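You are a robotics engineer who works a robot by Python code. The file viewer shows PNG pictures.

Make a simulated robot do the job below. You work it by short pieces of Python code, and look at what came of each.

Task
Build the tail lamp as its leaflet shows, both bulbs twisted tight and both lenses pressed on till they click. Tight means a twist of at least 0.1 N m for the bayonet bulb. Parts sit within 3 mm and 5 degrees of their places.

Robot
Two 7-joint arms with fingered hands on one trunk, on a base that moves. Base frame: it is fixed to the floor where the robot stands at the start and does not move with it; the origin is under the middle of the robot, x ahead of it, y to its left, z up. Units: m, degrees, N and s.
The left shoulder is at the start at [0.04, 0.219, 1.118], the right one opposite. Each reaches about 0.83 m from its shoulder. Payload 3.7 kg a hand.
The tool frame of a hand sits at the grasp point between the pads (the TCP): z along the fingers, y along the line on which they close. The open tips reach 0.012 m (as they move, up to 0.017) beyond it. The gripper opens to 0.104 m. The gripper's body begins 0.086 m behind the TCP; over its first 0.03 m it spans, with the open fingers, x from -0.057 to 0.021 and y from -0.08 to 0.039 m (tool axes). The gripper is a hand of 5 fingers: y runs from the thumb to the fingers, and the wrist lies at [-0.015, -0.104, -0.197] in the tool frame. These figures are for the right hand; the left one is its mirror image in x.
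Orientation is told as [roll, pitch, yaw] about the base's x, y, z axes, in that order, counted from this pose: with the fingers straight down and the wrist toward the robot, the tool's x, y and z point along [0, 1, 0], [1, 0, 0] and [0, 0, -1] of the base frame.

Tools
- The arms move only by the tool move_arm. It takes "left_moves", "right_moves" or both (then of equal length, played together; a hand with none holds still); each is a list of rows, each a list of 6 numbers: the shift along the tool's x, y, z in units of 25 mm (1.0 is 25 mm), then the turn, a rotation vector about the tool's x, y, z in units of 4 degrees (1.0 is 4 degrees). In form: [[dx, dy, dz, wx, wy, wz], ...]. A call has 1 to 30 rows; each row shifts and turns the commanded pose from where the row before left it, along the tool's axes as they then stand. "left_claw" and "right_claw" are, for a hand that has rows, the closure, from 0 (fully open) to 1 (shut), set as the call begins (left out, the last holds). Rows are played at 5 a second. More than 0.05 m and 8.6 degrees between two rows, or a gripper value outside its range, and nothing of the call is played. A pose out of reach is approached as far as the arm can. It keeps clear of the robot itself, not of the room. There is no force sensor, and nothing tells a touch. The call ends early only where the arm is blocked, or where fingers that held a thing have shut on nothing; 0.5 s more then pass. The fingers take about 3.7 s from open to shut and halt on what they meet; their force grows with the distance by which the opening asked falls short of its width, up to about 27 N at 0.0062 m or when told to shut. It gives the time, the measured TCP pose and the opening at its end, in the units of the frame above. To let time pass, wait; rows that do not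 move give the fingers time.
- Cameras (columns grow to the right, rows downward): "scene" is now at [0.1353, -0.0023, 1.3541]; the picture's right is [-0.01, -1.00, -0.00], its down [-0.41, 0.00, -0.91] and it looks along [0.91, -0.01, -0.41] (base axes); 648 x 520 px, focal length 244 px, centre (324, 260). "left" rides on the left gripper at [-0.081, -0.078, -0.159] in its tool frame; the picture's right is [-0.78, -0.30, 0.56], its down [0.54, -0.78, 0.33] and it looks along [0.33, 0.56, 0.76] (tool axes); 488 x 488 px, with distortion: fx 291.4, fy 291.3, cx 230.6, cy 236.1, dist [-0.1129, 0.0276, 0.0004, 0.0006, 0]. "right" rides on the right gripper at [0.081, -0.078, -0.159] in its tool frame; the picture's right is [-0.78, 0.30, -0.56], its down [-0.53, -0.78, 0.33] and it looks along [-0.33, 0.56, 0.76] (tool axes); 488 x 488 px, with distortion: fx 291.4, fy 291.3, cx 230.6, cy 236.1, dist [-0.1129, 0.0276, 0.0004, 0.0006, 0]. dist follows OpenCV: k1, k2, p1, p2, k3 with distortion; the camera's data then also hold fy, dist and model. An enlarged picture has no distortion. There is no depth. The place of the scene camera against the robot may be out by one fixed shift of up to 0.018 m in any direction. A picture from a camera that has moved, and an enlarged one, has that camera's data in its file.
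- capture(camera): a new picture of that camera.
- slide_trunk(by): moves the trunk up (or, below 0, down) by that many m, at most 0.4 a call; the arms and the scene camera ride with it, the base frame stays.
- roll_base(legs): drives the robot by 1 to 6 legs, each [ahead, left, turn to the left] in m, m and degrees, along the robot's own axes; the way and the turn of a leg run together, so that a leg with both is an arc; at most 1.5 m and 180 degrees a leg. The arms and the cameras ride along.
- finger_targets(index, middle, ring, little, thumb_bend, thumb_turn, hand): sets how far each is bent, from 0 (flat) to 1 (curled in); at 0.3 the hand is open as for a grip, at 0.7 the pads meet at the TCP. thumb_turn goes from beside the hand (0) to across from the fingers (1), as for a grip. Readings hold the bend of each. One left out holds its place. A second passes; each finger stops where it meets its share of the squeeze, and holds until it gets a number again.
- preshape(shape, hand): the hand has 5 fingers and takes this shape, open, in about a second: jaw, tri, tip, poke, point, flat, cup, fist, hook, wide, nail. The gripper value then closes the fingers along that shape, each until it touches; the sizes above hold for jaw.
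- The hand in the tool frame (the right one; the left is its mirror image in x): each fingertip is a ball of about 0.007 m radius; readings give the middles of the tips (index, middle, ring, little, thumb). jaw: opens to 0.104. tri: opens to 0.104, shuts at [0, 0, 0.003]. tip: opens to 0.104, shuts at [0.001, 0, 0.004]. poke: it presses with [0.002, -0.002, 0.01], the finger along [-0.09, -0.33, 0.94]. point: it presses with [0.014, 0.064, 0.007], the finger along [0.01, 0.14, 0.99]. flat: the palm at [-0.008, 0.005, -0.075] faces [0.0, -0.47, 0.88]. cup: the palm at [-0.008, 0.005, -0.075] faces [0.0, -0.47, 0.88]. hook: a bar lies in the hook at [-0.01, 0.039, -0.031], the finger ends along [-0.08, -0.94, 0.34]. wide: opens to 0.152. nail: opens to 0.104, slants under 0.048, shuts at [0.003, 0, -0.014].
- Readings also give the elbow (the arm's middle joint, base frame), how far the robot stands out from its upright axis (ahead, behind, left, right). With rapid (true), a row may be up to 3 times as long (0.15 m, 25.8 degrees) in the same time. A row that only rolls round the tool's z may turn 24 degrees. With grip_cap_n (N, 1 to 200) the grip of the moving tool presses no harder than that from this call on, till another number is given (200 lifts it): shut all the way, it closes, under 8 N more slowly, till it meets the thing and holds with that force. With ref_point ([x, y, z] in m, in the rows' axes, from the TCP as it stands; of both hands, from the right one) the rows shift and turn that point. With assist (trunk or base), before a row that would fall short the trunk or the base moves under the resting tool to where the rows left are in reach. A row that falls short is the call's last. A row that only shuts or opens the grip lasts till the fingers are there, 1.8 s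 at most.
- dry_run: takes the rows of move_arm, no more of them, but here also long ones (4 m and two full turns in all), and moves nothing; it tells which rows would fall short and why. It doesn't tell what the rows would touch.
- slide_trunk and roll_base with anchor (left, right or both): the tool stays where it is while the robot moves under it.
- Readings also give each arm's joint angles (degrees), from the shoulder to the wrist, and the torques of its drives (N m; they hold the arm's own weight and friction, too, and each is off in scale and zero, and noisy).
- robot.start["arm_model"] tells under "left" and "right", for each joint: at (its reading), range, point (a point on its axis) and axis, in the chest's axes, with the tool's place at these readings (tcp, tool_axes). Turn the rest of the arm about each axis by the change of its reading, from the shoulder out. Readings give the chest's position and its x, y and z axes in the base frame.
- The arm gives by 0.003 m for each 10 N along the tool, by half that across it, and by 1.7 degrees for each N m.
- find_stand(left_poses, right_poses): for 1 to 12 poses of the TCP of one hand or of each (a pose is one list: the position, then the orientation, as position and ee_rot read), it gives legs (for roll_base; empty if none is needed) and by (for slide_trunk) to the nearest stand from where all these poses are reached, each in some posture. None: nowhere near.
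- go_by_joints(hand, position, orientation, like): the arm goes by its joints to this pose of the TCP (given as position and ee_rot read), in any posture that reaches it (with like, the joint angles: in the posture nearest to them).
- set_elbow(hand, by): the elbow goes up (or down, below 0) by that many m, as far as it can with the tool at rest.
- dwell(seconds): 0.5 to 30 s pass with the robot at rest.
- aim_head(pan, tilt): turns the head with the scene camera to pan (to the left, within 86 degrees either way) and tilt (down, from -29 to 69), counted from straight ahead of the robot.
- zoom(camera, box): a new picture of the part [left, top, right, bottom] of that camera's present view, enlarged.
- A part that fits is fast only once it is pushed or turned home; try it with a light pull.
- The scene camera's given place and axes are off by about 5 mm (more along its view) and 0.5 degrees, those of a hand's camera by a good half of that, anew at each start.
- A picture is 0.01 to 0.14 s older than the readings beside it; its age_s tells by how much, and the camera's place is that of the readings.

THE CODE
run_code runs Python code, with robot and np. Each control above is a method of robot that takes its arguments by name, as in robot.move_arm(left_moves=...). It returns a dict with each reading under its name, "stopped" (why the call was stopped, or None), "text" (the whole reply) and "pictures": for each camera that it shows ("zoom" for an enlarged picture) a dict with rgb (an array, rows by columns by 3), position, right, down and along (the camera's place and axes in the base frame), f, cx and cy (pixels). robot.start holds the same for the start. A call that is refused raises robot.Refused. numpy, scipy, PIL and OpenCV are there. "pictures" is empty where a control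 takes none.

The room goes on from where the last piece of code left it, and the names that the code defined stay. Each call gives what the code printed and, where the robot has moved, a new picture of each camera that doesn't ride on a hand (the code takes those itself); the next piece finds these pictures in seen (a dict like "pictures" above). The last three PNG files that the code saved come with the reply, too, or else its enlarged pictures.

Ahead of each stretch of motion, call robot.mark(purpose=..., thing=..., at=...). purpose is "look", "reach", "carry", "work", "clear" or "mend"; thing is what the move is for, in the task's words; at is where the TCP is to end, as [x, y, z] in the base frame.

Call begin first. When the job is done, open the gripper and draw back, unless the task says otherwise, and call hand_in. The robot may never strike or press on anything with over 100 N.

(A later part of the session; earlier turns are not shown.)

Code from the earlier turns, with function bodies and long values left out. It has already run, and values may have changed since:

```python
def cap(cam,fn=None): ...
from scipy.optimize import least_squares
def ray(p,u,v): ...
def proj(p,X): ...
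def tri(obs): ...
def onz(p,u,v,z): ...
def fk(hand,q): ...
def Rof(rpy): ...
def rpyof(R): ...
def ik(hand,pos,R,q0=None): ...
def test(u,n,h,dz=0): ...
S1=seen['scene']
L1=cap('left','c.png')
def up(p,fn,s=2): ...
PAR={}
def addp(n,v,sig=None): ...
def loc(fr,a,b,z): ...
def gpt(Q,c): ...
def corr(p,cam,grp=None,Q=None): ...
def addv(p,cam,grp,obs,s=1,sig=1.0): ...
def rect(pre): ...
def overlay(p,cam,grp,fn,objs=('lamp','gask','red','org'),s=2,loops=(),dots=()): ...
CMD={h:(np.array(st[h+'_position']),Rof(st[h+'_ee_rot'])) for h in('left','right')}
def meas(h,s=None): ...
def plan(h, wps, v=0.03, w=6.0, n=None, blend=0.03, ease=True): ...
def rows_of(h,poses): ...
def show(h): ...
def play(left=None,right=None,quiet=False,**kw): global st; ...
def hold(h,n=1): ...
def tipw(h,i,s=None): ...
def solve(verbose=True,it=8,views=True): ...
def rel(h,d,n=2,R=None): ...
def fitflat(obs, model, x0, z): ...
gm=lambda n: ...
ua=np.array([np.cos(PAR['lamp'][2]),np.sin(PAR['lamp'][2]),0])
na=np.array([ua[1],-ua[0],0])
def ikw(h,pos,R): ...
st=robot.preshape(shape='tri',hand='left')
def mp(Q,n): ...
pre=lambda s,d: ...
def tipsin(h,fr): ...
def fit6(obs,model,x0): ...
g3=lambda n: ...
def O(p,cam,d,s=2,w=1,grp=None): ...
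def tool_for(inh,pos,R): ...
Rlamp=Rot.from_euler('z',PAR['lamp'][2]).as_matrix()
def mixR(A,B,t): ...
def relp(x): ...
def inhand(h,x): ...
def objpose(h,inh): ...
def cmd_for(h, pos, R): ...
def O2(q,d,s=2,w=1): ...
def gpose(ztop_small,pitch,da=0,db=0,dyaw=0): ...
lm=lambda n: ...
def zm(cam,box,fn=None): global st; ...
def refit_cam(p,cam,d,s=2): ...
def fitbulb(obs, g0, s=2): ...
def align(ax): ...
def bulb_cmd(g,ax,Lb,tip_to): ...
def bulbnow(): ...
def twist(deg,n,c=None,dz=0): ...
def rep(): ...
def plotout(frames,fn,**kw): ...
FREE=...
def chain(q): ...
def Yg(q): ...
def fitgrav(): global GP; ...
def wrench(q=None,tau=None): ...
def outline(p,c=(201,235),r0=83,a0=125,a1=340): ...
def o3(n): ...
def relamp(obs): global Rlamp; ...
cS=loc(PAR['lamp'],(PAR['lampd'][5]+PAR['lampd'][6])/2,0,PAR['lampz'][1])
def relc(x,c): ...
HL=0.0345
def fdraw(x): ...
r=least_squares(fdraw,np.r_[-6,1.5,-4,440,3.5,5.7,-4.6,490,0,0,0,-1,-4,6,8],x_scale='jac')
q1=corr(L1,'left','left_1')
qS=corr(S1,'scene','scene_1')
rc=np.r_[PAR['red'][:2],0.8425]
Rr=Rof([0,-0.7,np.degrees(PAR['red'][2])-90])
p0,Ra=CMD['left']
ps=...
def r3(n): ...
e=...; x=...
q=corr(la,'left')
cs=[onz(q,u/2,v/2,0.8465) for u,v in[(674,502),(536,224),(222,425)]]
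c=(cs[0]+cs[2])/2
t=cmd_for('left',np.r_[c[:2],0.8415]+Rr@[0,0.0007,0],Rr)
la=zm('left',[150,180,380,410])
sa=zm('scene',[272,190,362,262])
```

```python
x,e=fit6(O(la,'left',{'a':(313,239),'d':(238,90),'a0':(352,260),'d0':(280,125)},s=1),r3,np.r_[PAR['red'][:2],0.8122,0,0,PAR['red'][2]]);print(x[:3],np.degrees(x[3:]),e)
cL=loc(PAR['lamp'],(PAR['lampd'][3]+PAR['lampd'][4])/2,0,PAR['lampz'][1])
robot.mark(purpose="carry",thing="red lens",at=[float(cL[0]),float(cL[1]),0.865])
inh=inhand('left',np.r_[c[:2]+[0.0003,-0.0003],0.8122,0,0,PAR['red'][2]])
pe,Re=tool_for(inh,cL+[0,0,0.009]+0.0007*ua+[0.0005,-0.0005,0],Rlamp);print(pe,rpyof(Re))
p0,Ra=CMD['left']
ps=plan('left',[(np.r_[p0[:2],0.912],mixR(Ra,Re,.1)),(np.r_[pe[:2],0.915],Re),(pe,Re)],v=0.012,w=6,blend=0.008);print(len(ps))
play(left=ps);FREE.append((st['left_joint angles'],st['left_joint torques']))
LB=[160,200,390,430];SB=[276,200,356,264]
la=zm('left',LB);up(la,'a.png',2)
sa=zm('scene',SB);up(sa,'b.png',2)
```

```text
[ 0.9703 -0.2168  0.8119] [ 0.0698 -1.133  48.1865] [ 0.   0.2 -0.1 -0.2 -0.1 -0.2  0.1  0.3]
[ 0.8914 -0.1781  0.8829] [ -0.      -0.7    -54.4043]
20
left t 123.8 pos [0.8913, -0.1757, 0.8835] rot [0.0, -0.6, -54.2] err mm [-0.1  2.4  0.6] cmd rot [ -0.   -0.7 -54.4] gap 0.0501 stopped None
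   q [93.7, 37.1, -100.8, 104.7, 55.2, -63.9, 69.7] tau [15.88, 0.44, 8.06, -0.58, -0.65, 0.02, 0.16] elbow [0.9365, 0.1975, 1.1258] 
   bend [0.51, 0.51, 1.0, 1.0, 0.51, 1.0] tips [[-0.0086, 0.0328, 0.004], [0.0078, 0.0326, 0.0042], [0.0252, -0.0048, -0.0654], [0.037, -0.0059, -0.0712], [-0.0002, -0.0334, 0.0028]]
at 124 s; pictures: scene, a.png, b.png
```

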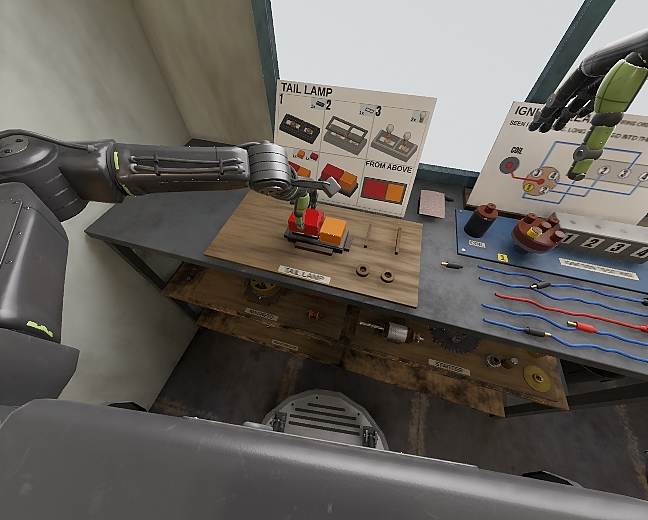

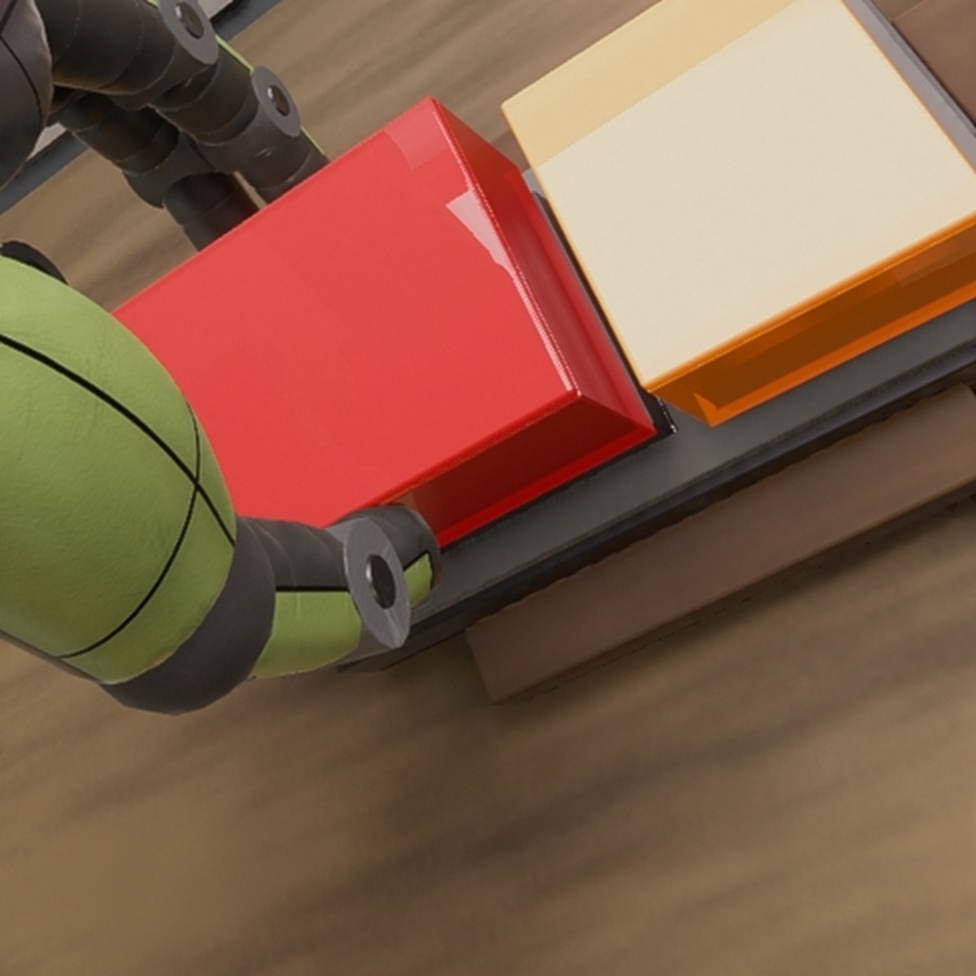

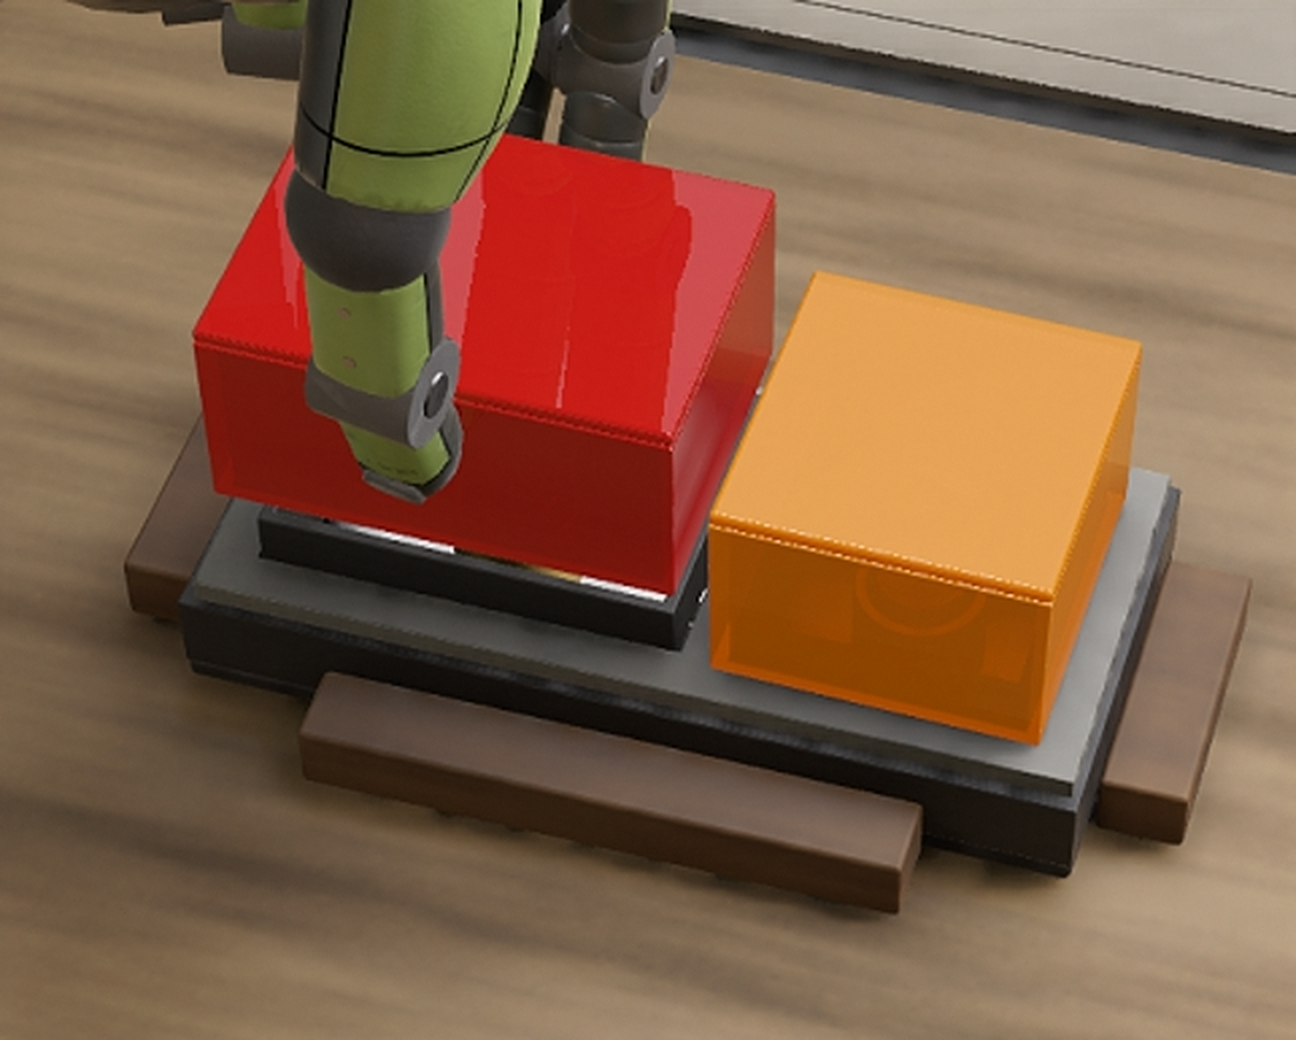

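```python
mp1=mp
def mp(Q,n):
    if n.startswith('am_'):
        v=o3(n[3:]);return loc(Q['lamp'],(Q['lampd'][5]+Q['lampd'][6])/2+v[0],v[1],Q['lampz'][1]-0.0082+v[2])
    return mp1(Q,n)
lf={'am_c':(501,104),'am_b':(643,388),'am_b0':(711,428)}
sf={'base_front_left':(178,601),'base_front_right':(1078,812),'base_back_right':(1181,489),'L_front_left':(258,516),'L_front_right':(677,614),'am_b':(709,513),'am_a':(1055,592),'am_d':(1143,341),'am_c':(817,270),'am_b0':(712,667),'am_a0':(1040,745)}
relamp([(la,'left',lf),(sa,'scene',sf)]);ql=refit_cam(la,'left',lf);qs=refit_cam(sa,'scene',sf)
cL=loc(PAR['lamp'],(PAR['lampd'][3]+PAR['lampd'][4])/2,0,PAR['lampz'][1])
RL={'a':(579,391),'d':(432,95),'a0':(657,432),'d0':(520,170)}
x,e=fit6(O2(ql,RL)+O2(qs,{'a':(672,436),'b':(191,332),'d':(776,190),'a0':(675,597),'b0':(215,491)}),r3,np.r_[cL,0,0,PAR['lamp'][2]]);print(e);relc(x,cL);inh=inhand('left',x)
t=cmd_for('left',*tool_for(inh,cL+[0,0,0.0025]+0.0005*ua,Rlamp))
play(left=plan('left',[t],n=4,ease=False,blend=0));relc(objpose('left',inh),cL);FREE.append((st['left_joint angles'],st['left_joint torques']))
la=zm('left',LB);up(la,'a.png',2)
sa=zm('scene',SB);up(sa,'b.png',2)
```

```text
lamp yaw 35.61470697832416 35.16987318158097
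left refit [ 1.2 -0.4 -0.3  0.3  0.1 -0.9] res [-0.8  0.3  0.7  0.6  0.1 -1. ]
scene refit [0.5 1.4 0.2 0.5 0.2 1. ] res [ 0.2 -0.1 -0.9 -0.7  0.4 -0.7  0.4 -0.9 -2.6 -2.7  0.9  2.7  0.4  2.   0.5 -0.1 -1.   0.5  0.5  0.4  1.3 -0.5]
[-1.6  0.4 -0.3 -0.7 -0.1  1.9 -1.3 -1.7  1.5  0.5  0.5  0.1  0.9  1.1  0.1 -0.4 -0.8  1. ]
rel mm [1.2 2.8 9.3] rpy [ 1.16 -0.68  0.92]
left t 124.9 pos [0.8929, -0.179, 0.877] rot [-0.6, -1.8, -55.2] err mm [0.6 1.1 0.8] cmd rot [ -0.7  -1.9 -55.3] gap 0.05 stopped None
   q [92.6, 37.6, -100.9, 104.8, 53.3, -62.0, 69.8] tau [15.98, 0.5, 7.89, -0.28, -0.66, 0.03, 0.16] elbow [0.9337, 0.1971, 1.1219] 
   bend [0.51, 0.51, 1.0, 1.0, 0.51, 1.0] tips [[-0.0086, 0.0328, 0.004], [0.0089, 0.0319, 0.0037], [0.0249, -0.0036, -0.0666], [0.037, -0.0059, -0.0712], [-0.0002, -0.0334, 0.0028]]
rel mm [ 0.3 -1.4  2.8] rpy [-0.03 -0.07 -0.09]
at 125 s; pictures: scene, a.png, b.png
```

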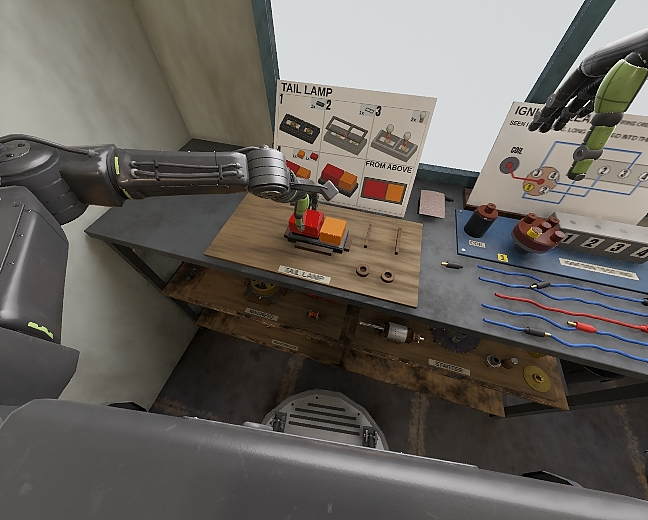

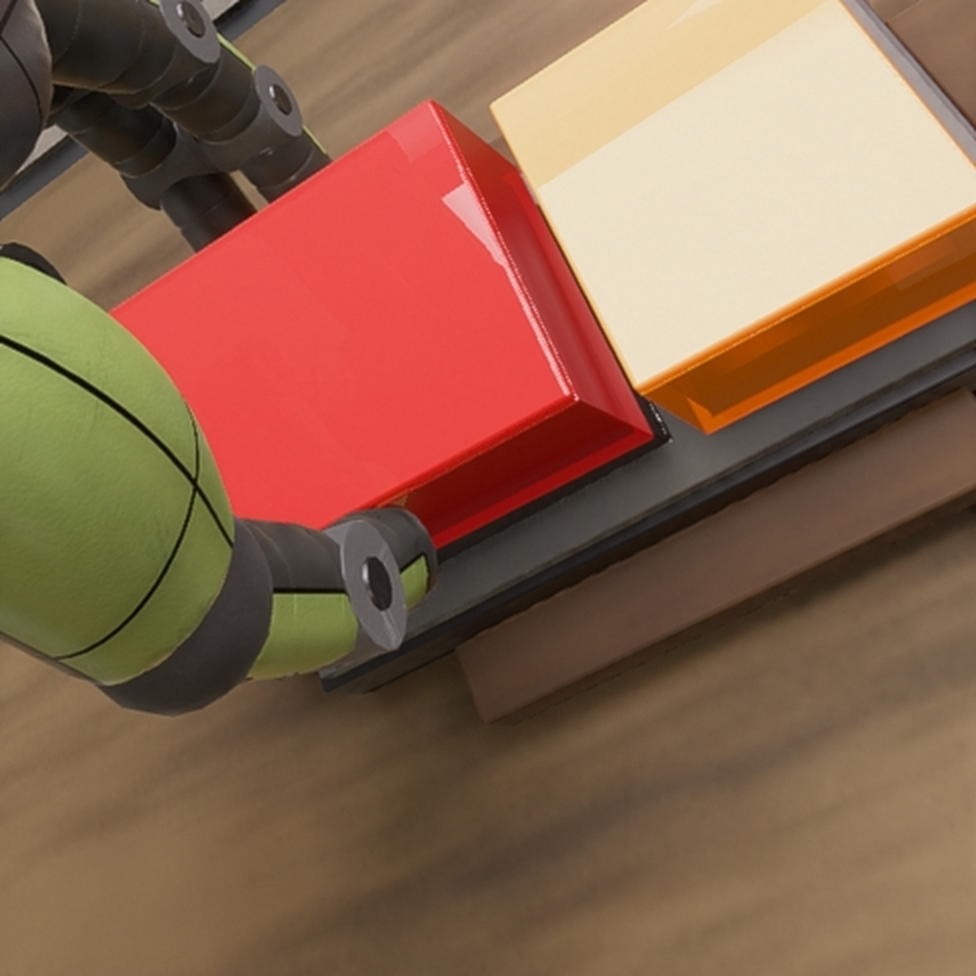

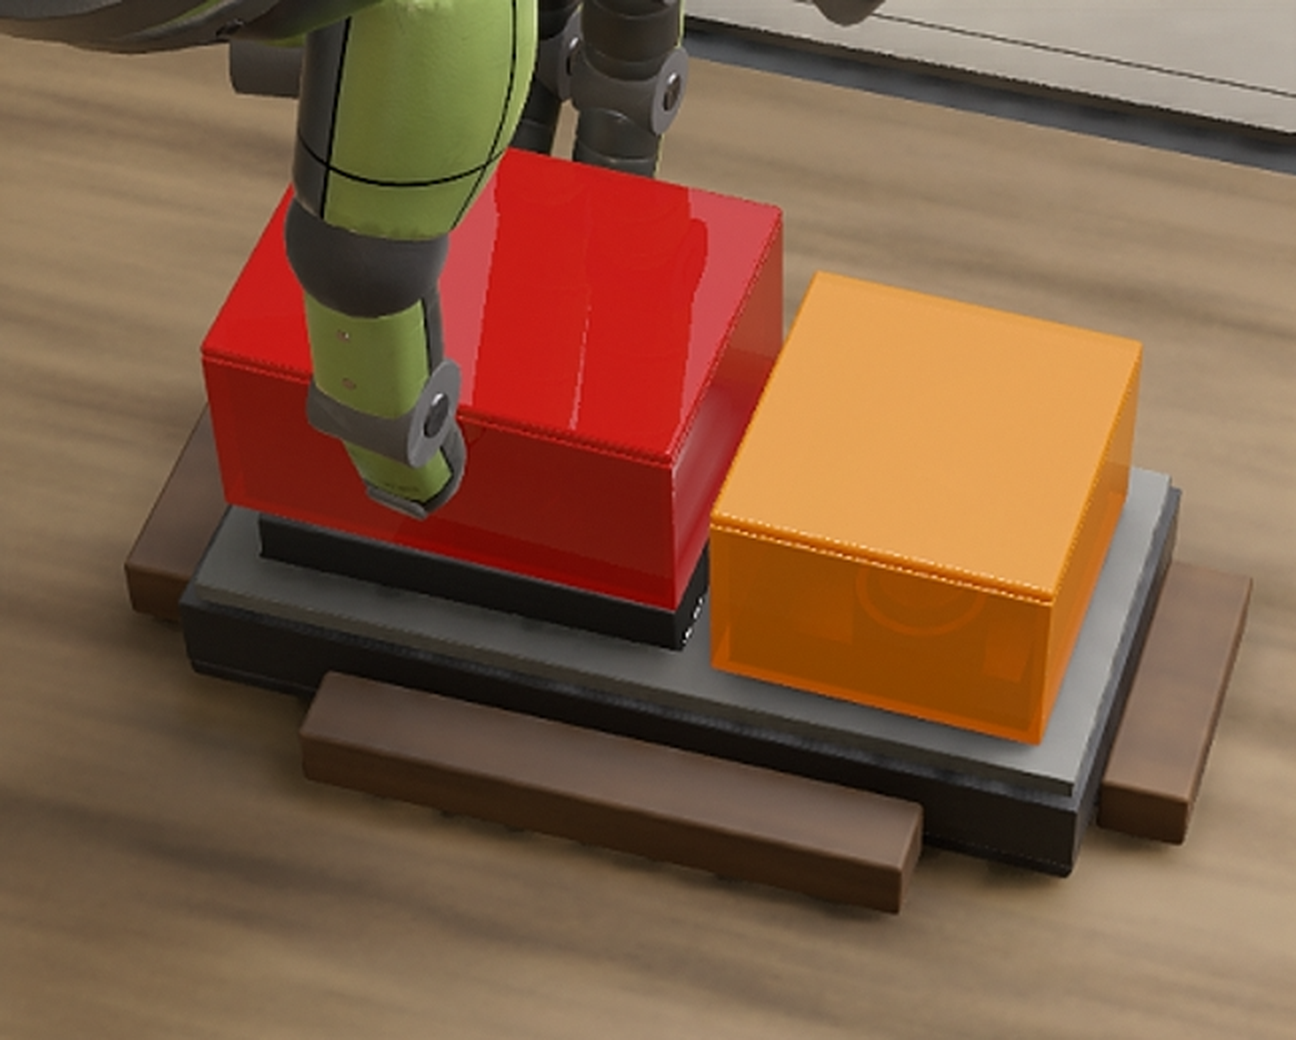

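```python
sf.pop('L_front_right',None);sf2={k:(u+0.7,v) for k,(u,v) in sf.items()}
lf={'am_c':(491,104),'am_b':(636,391),'am_b0':(707,435),'base_front_left':(323,693)}
relamp([(la,'left',lf),(sa,'scene',sf2)]);ql=refit_cam(la,'left',lf);qs=refit_cam(sa,'scene',sf2)
cL=loc(PAR['lamp'],(PAR['lampd'][3]+PAR['lampd'][4])/2,0,PAR['lampz'][1])
RL={'a':(577,396),'d':(431,98),'a0':(654,437)}
x,e=fit6(O2(ql,RL)+O2(qs,{'a':(673,456),'b':(200,347),'d':(783,207),'a0':(677,610),'b0':(227,502)}),r3,np.r_[cL,0,0,PAR['lamp'][2]]);print(e);relc(x,cL);inh=inhand('left',x)
```

```text
lamp yaw 35.16987318158097 35.237848374256195
left refit [ 1.3  0.6 -0.5  0.4 -0.1 -0.2] res [-1.5  0.8  1.3  0.6  0.8 -0.5 -0.8 -1. ]
scene refit [0.6 1.5 0.4 0.6 0.2 0.4] res [-0.2 -0.4 -1.2 -0.9  0.1 -0.8  0.  -1.3  0.6  2.4  0.3  1.7  0.3 -0.3 -1.2  0.2  0.2  0.2  1.1 -0.7]
[-1.   0.1 -0.3 -1.3  0.5  0.2  0.2  0.7 -0.   0.4  0.5  0.2  0.2 -0.1 -1.1  0. ]
rel mm [ 1.  -0.4  3.8] rpy [-0.57 -0.16 -0.49]
at 125 s; pictures: none, as the robot has not moved
```

```python
w1=cmd_for('left',*tool_for(inh,cL+[0,0,0.0015],Rlamp));w2=(w1[0]+[0,0,-0.005],w1[1])
play(left=plan('left',[w1],n=2,ease=False,blend=0)+[(w1[0]+[0,0,-0.0025],w1[1]),w2]);relc(objpose('left',inh),cL);fitgrav();wrench()
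la=zm('left',LB);up(la,'a.png',2)
sa=zm('scene',SB);up(sa,'b.png',2)
```

```text
left t 126.1 pos [0.8911, -0.1794, 0.8689] rot [-0.8, -1.0, -54.6] err mm [-0.4  1.1  0.1] cmd rot [ -0.8  -1.3 -54.8] gap 0.05 stopped None
   q [91.7, 37.2, -101.1, 104.3, 52.9, -62.1, 70.4] tau [16.15, 1.63, 7.95, -0.09, -0.81, 0.04, 0.21] elbow [0.9348, 0.1955, 1.1157] 
   bend [0.51, 0.51, 1.0, 1.0, 0.51, 1.0] tips [[-0.0086, 0.0328, 0.004], [0.0089, 0.0319, 0.0037], [0.0249, -0.0036, -0.0666], [0.037, -0.0059, -0.0712], [0.0, -0.034, 0.0034]]
rel mm [-0.8  0.7 -4.3] rpy [0.22 0.04 0.1 ]
resid [0.2582 0.3405 0.1697 0.1559 0.0572 0.0674 0.0288]
applied F [ 0.3 -0.3  0.2] Tz 0.013 +- 0.035
at 126 s; pictures: scene, a.png, b.png
```

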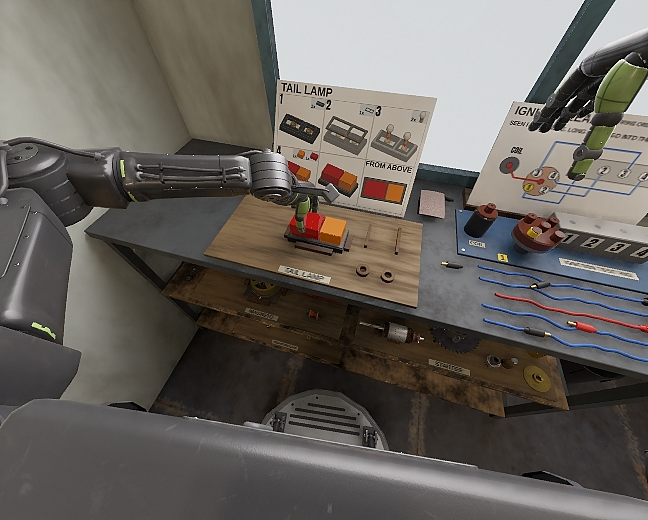

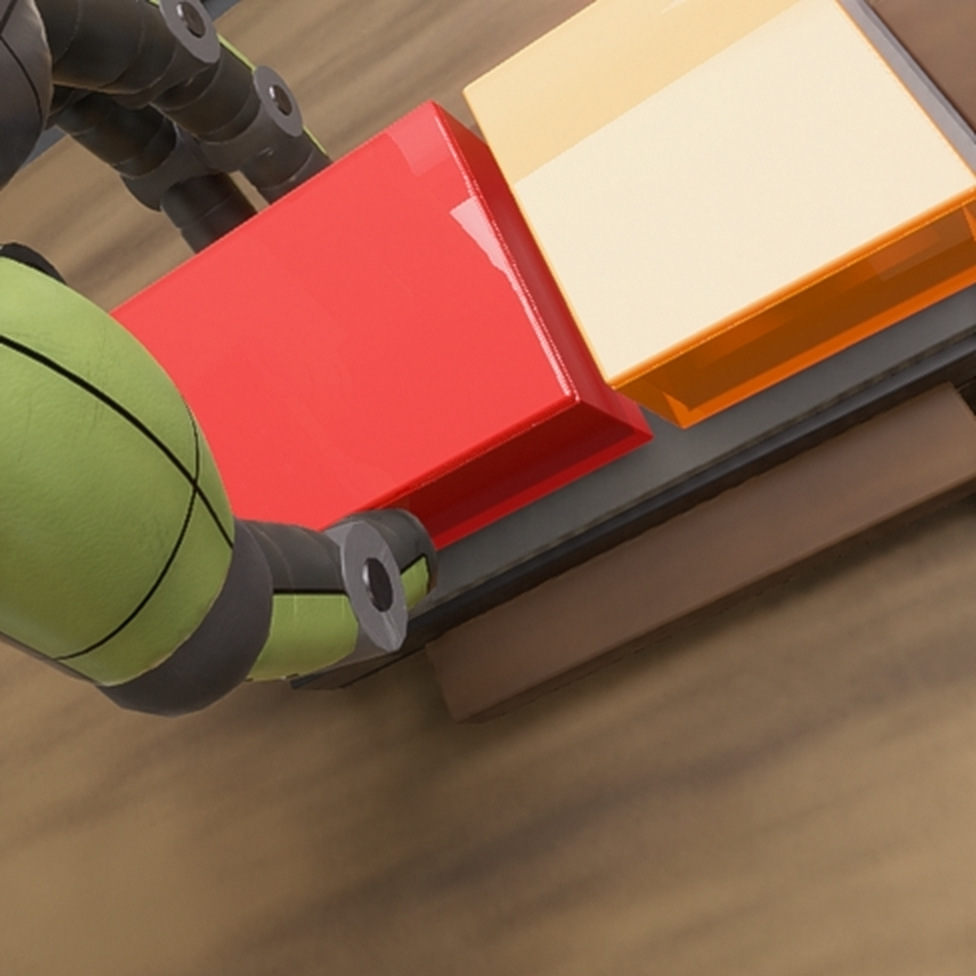

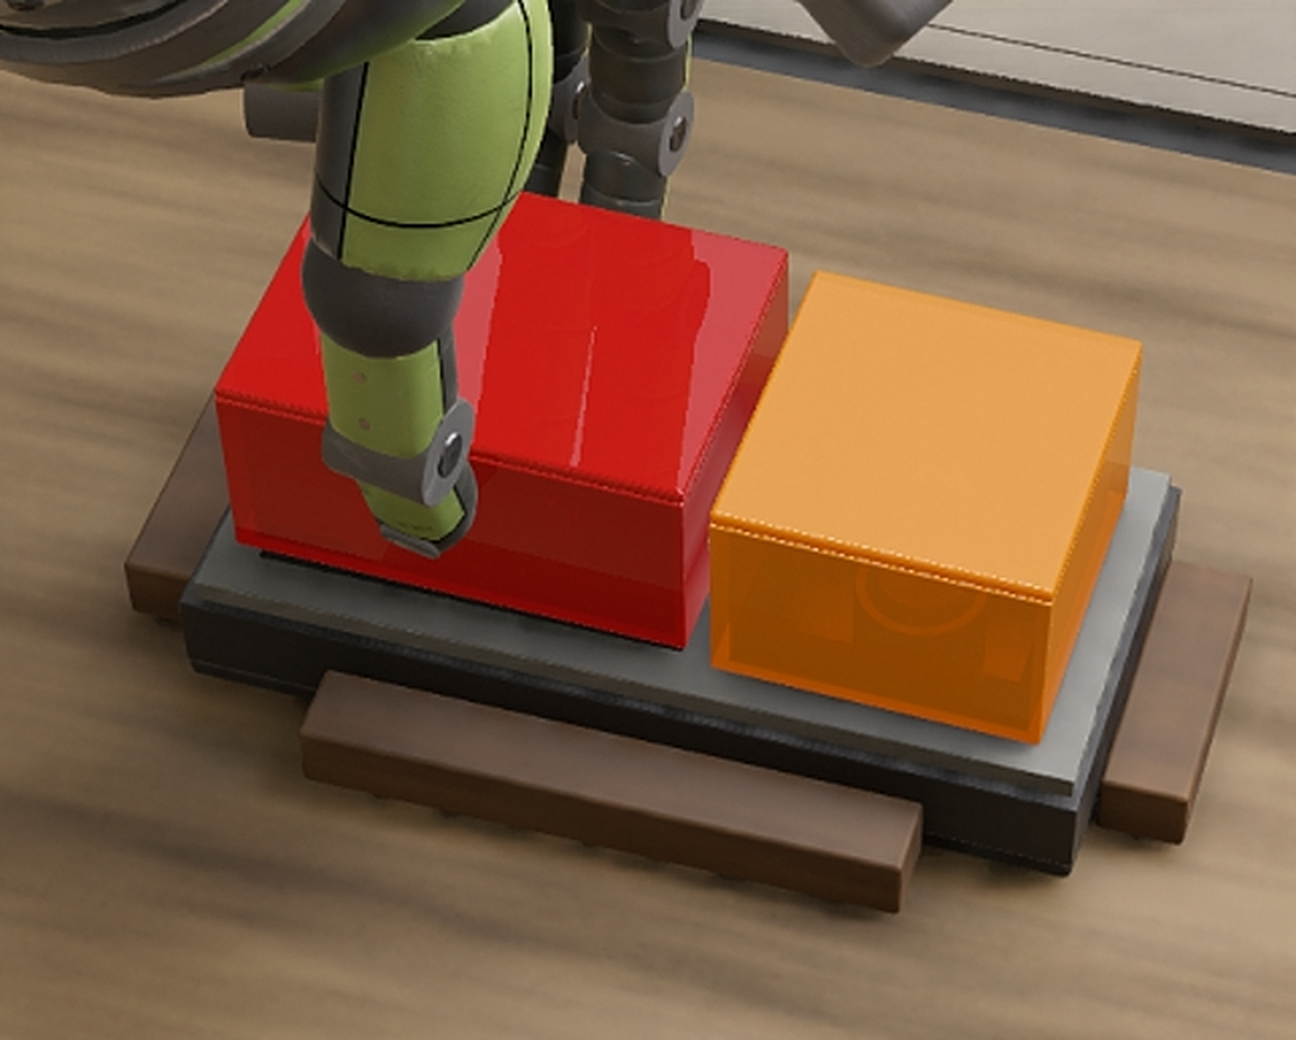

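```python
robot.mark(purpose="work",thing="red lens",at=[float(cL[0]),float(cL[1]),0.865])
play(left=rel('left',[0,0,-0.0205],n=8),left_claw=0.62,grip_cap_n=25);relc(objpose('left',inh),cL);wrench()
la=zm('left',LB);up(la,'a.png',2)
sa=zm('scene',SB);up(sa,'b.png',2)
```

```text
left t 127.9 pos [0.8904, -0.1795, 0.8642] rot [-1.0, -1.7, -54.5] err mm [-1.1  1.  15.9] cmd rot [ -0.8  -1.3 -54.8] gap 0.0461 stopped None
   q [90.5, 37.0, -100.9, 103.6, 51.5, -61.4, 70.7] tau [3.74, -0.56, -0.88, -0.84, 0.58, -0.34, -0.01] elbow [0.9351, 0.1963, 1.108] 
   bend [0.51, 0.52, 1.0, 1.0, 0.55, 1.0] tips [[-0.0089, 0.0307, 0.0035], [0.0093, 0.0304, 0.0042], [0.0249, -0.0036, -0.0666], [0.037, -0.0059, -0.0712], [0.0, -0.034, 0.0034]]
rel mm [-1.5  0.6 -9. ] rpy [-0.48  0.24  0.2 ]
applied F [  1.8  -7.5 -27. ] Tz -0.147 +- 0.036
at 128 s; pictures: scene, a.png, b.png
```

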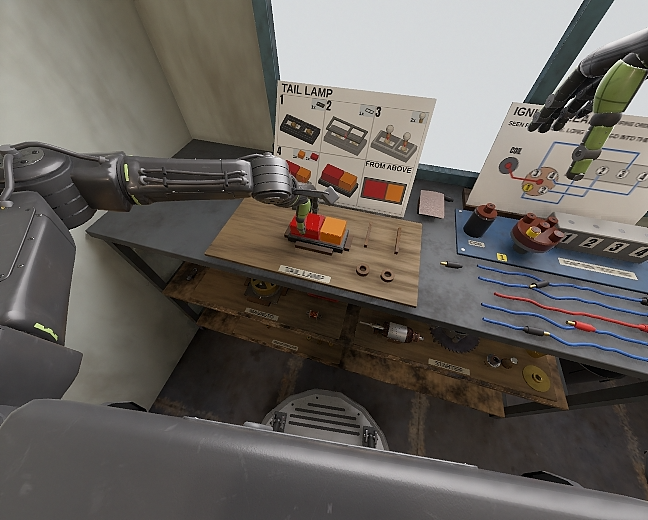

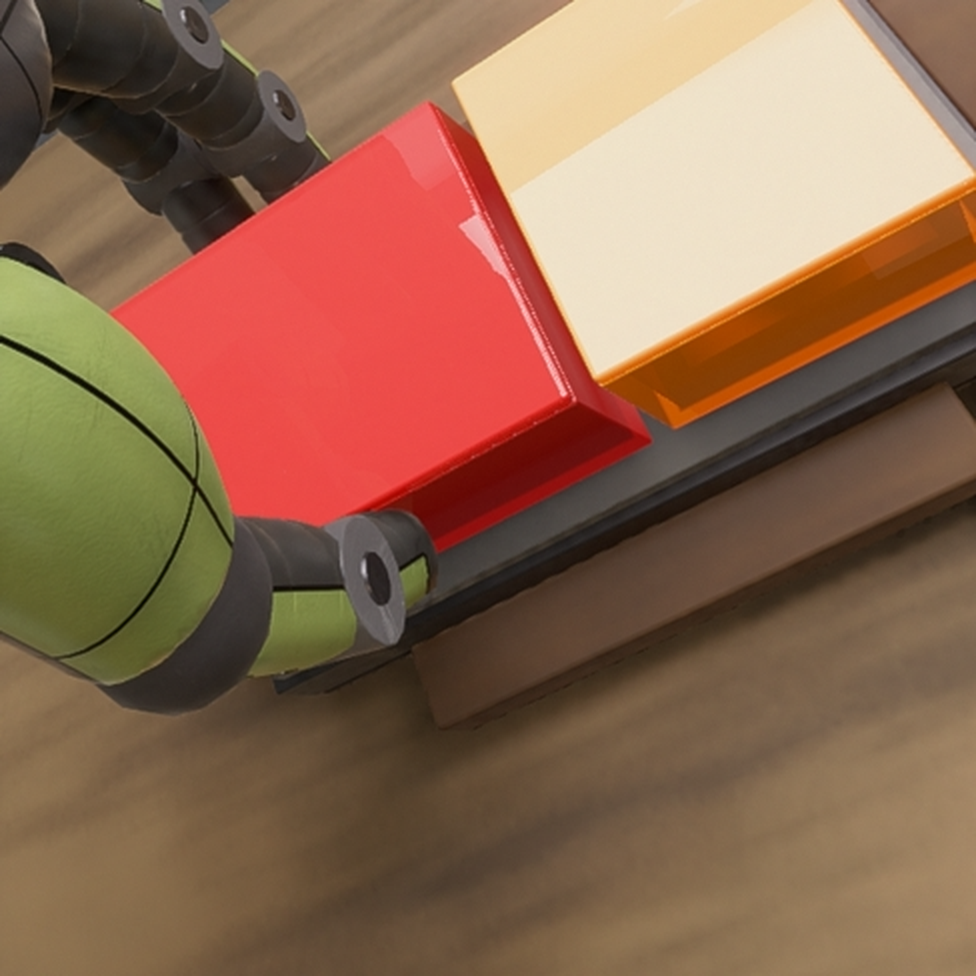

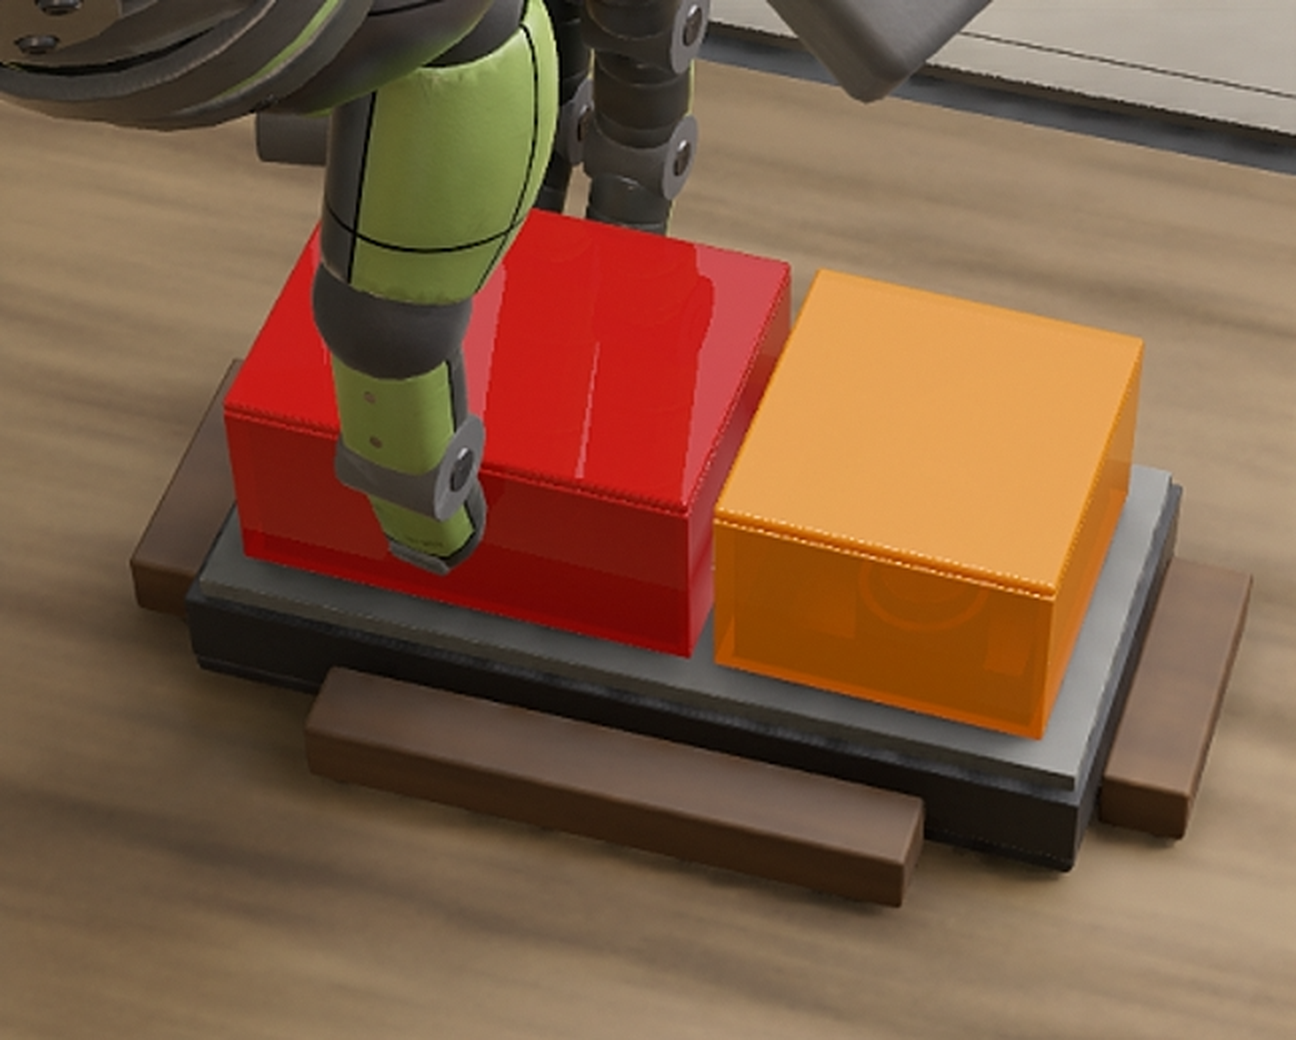

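```python
play(left=rel('left',[0,0,0.0205],n=5));relc(objpose('left',inh),cL);wrench()
la=zm('left',LB);up(la,'a.png',2)
sa=zm('scene',SB);up(sa,'b.png',2)
```

```text
left t 129.4 pos [0.8898, -0.1799, 0.8673] rot [-0.6, -1.1, -54.6] err mm [-1.7  0.6 -1.5] cmd rot [ -0.8  -1.3 -54.8] gap 0.0449 stopped None
   q [91.0, 37.2, -100.4, 104.4, 52.4, -62.5, 70.3] tau [17.66, 0.97, 9.02, -0.06, -0.71, 0.06, 0.13] elbow [0.9375, 0.194, 1.1139] 
   bend [0.51, 0.51, 1.0, 1.0, 0.55, 1.0] tips [[-0.0089, 0.0307, 0.0035], [0.0093, 0.0304, 0.0042], [0.0249, -0.0036, -0.0666], [0.037, -0.0059, -0.0712], [0.0002, -0.0331, 0.0029]]
rel mm [-2.   1.  -5.9] rpy [ 0.13 -0.16  0.11]
applied F [-0.4  1.2  3.5] Tz -0.073 +- 0.035
at 129 s; pictures: scene, a.png, b.png
```

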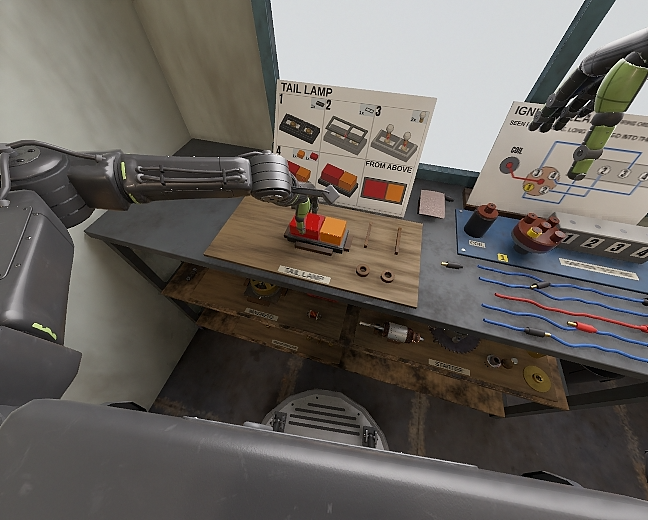

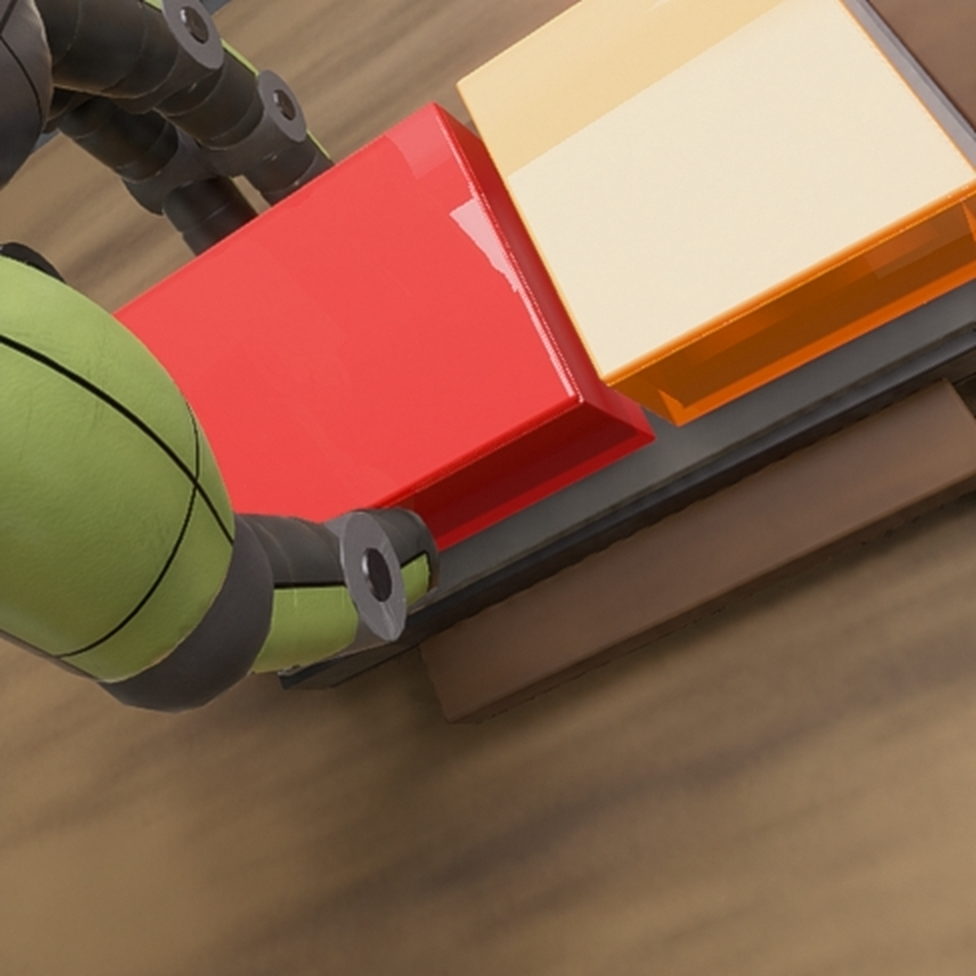

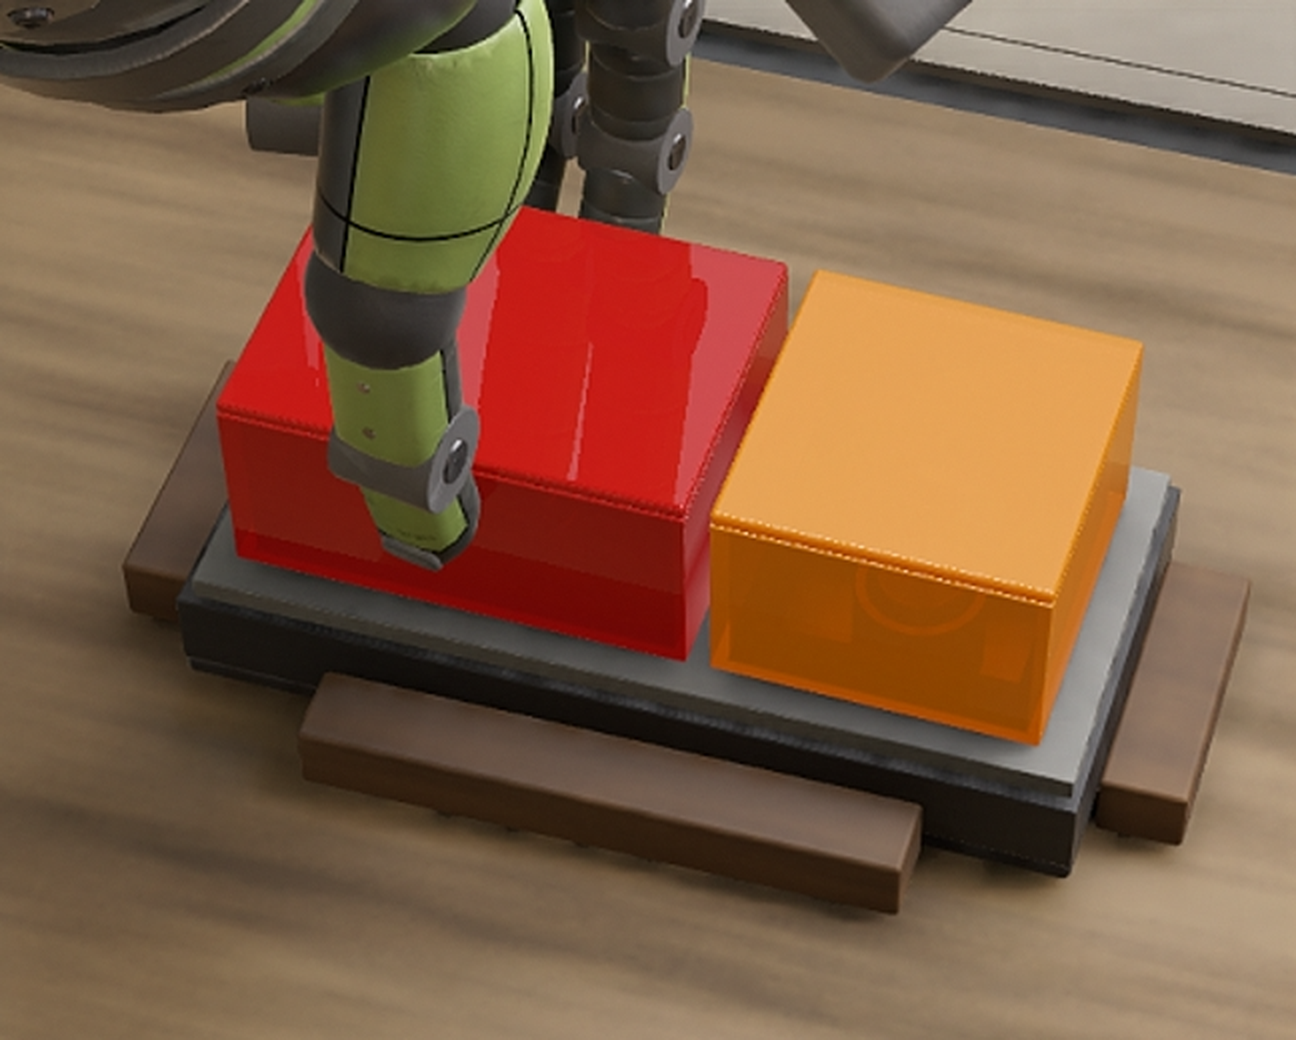

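```python
p0,Ra=CMD['left'];end=p0+[0,0,0.13]-0.04*na+0.06*ua
robot.mark(purpose="clear",thing="red lens",at=[float(v) for v in end])
play(left=[(p0+[0,0,-0.003],Ra)]*4,left_claw=0.3,quiet=True);print(st['left_finger_gap'])
play(left=plan('left',[(p0+[0,0,0.05],Ra),(end,Ra)],v=0.02,blend=0.015),left_claw=0.0,grip_cap_n=200)
a=zm('scene',SB);up(a,'a.png',2)
b=zm('scene',[195,150,445,350]);up(b,'b.png',2)
c=cap('left');up(c,'c.png',2)
```

```text
0.076
left t 133.7 pos [0.9161, -0.1124, 0.9989] rot [-0.7, -1.1, -54.6] err mm [-0.3  0.5  0.1] cmd rot [ -0.8  -1.3 -54.8] gap 0.0957 stopped None
   q [105.5, 50.5, -93.6, 112.4, 71.3, -70.9, 57.4] tau [14.25, -0.8, 7.6, -1.36, -0.61, 0.1, 0.21] elbow [0.9373, 0.2747, 1.1728] 
   bend [0.3, 0.3, 0.95, 0.96, 0.35, 0.97] tips [[-0.0091, 0.0597, 0.0027], [0.0088, 0.0592, 0.0043], [0.0247, -0.0075, -0.0561], [0.0353, -0.0092, -0.0615], [-0.0001, -0.0591, 0.0012]]
at 136 s; pictures: scene, a.png, b.png, c.png
```

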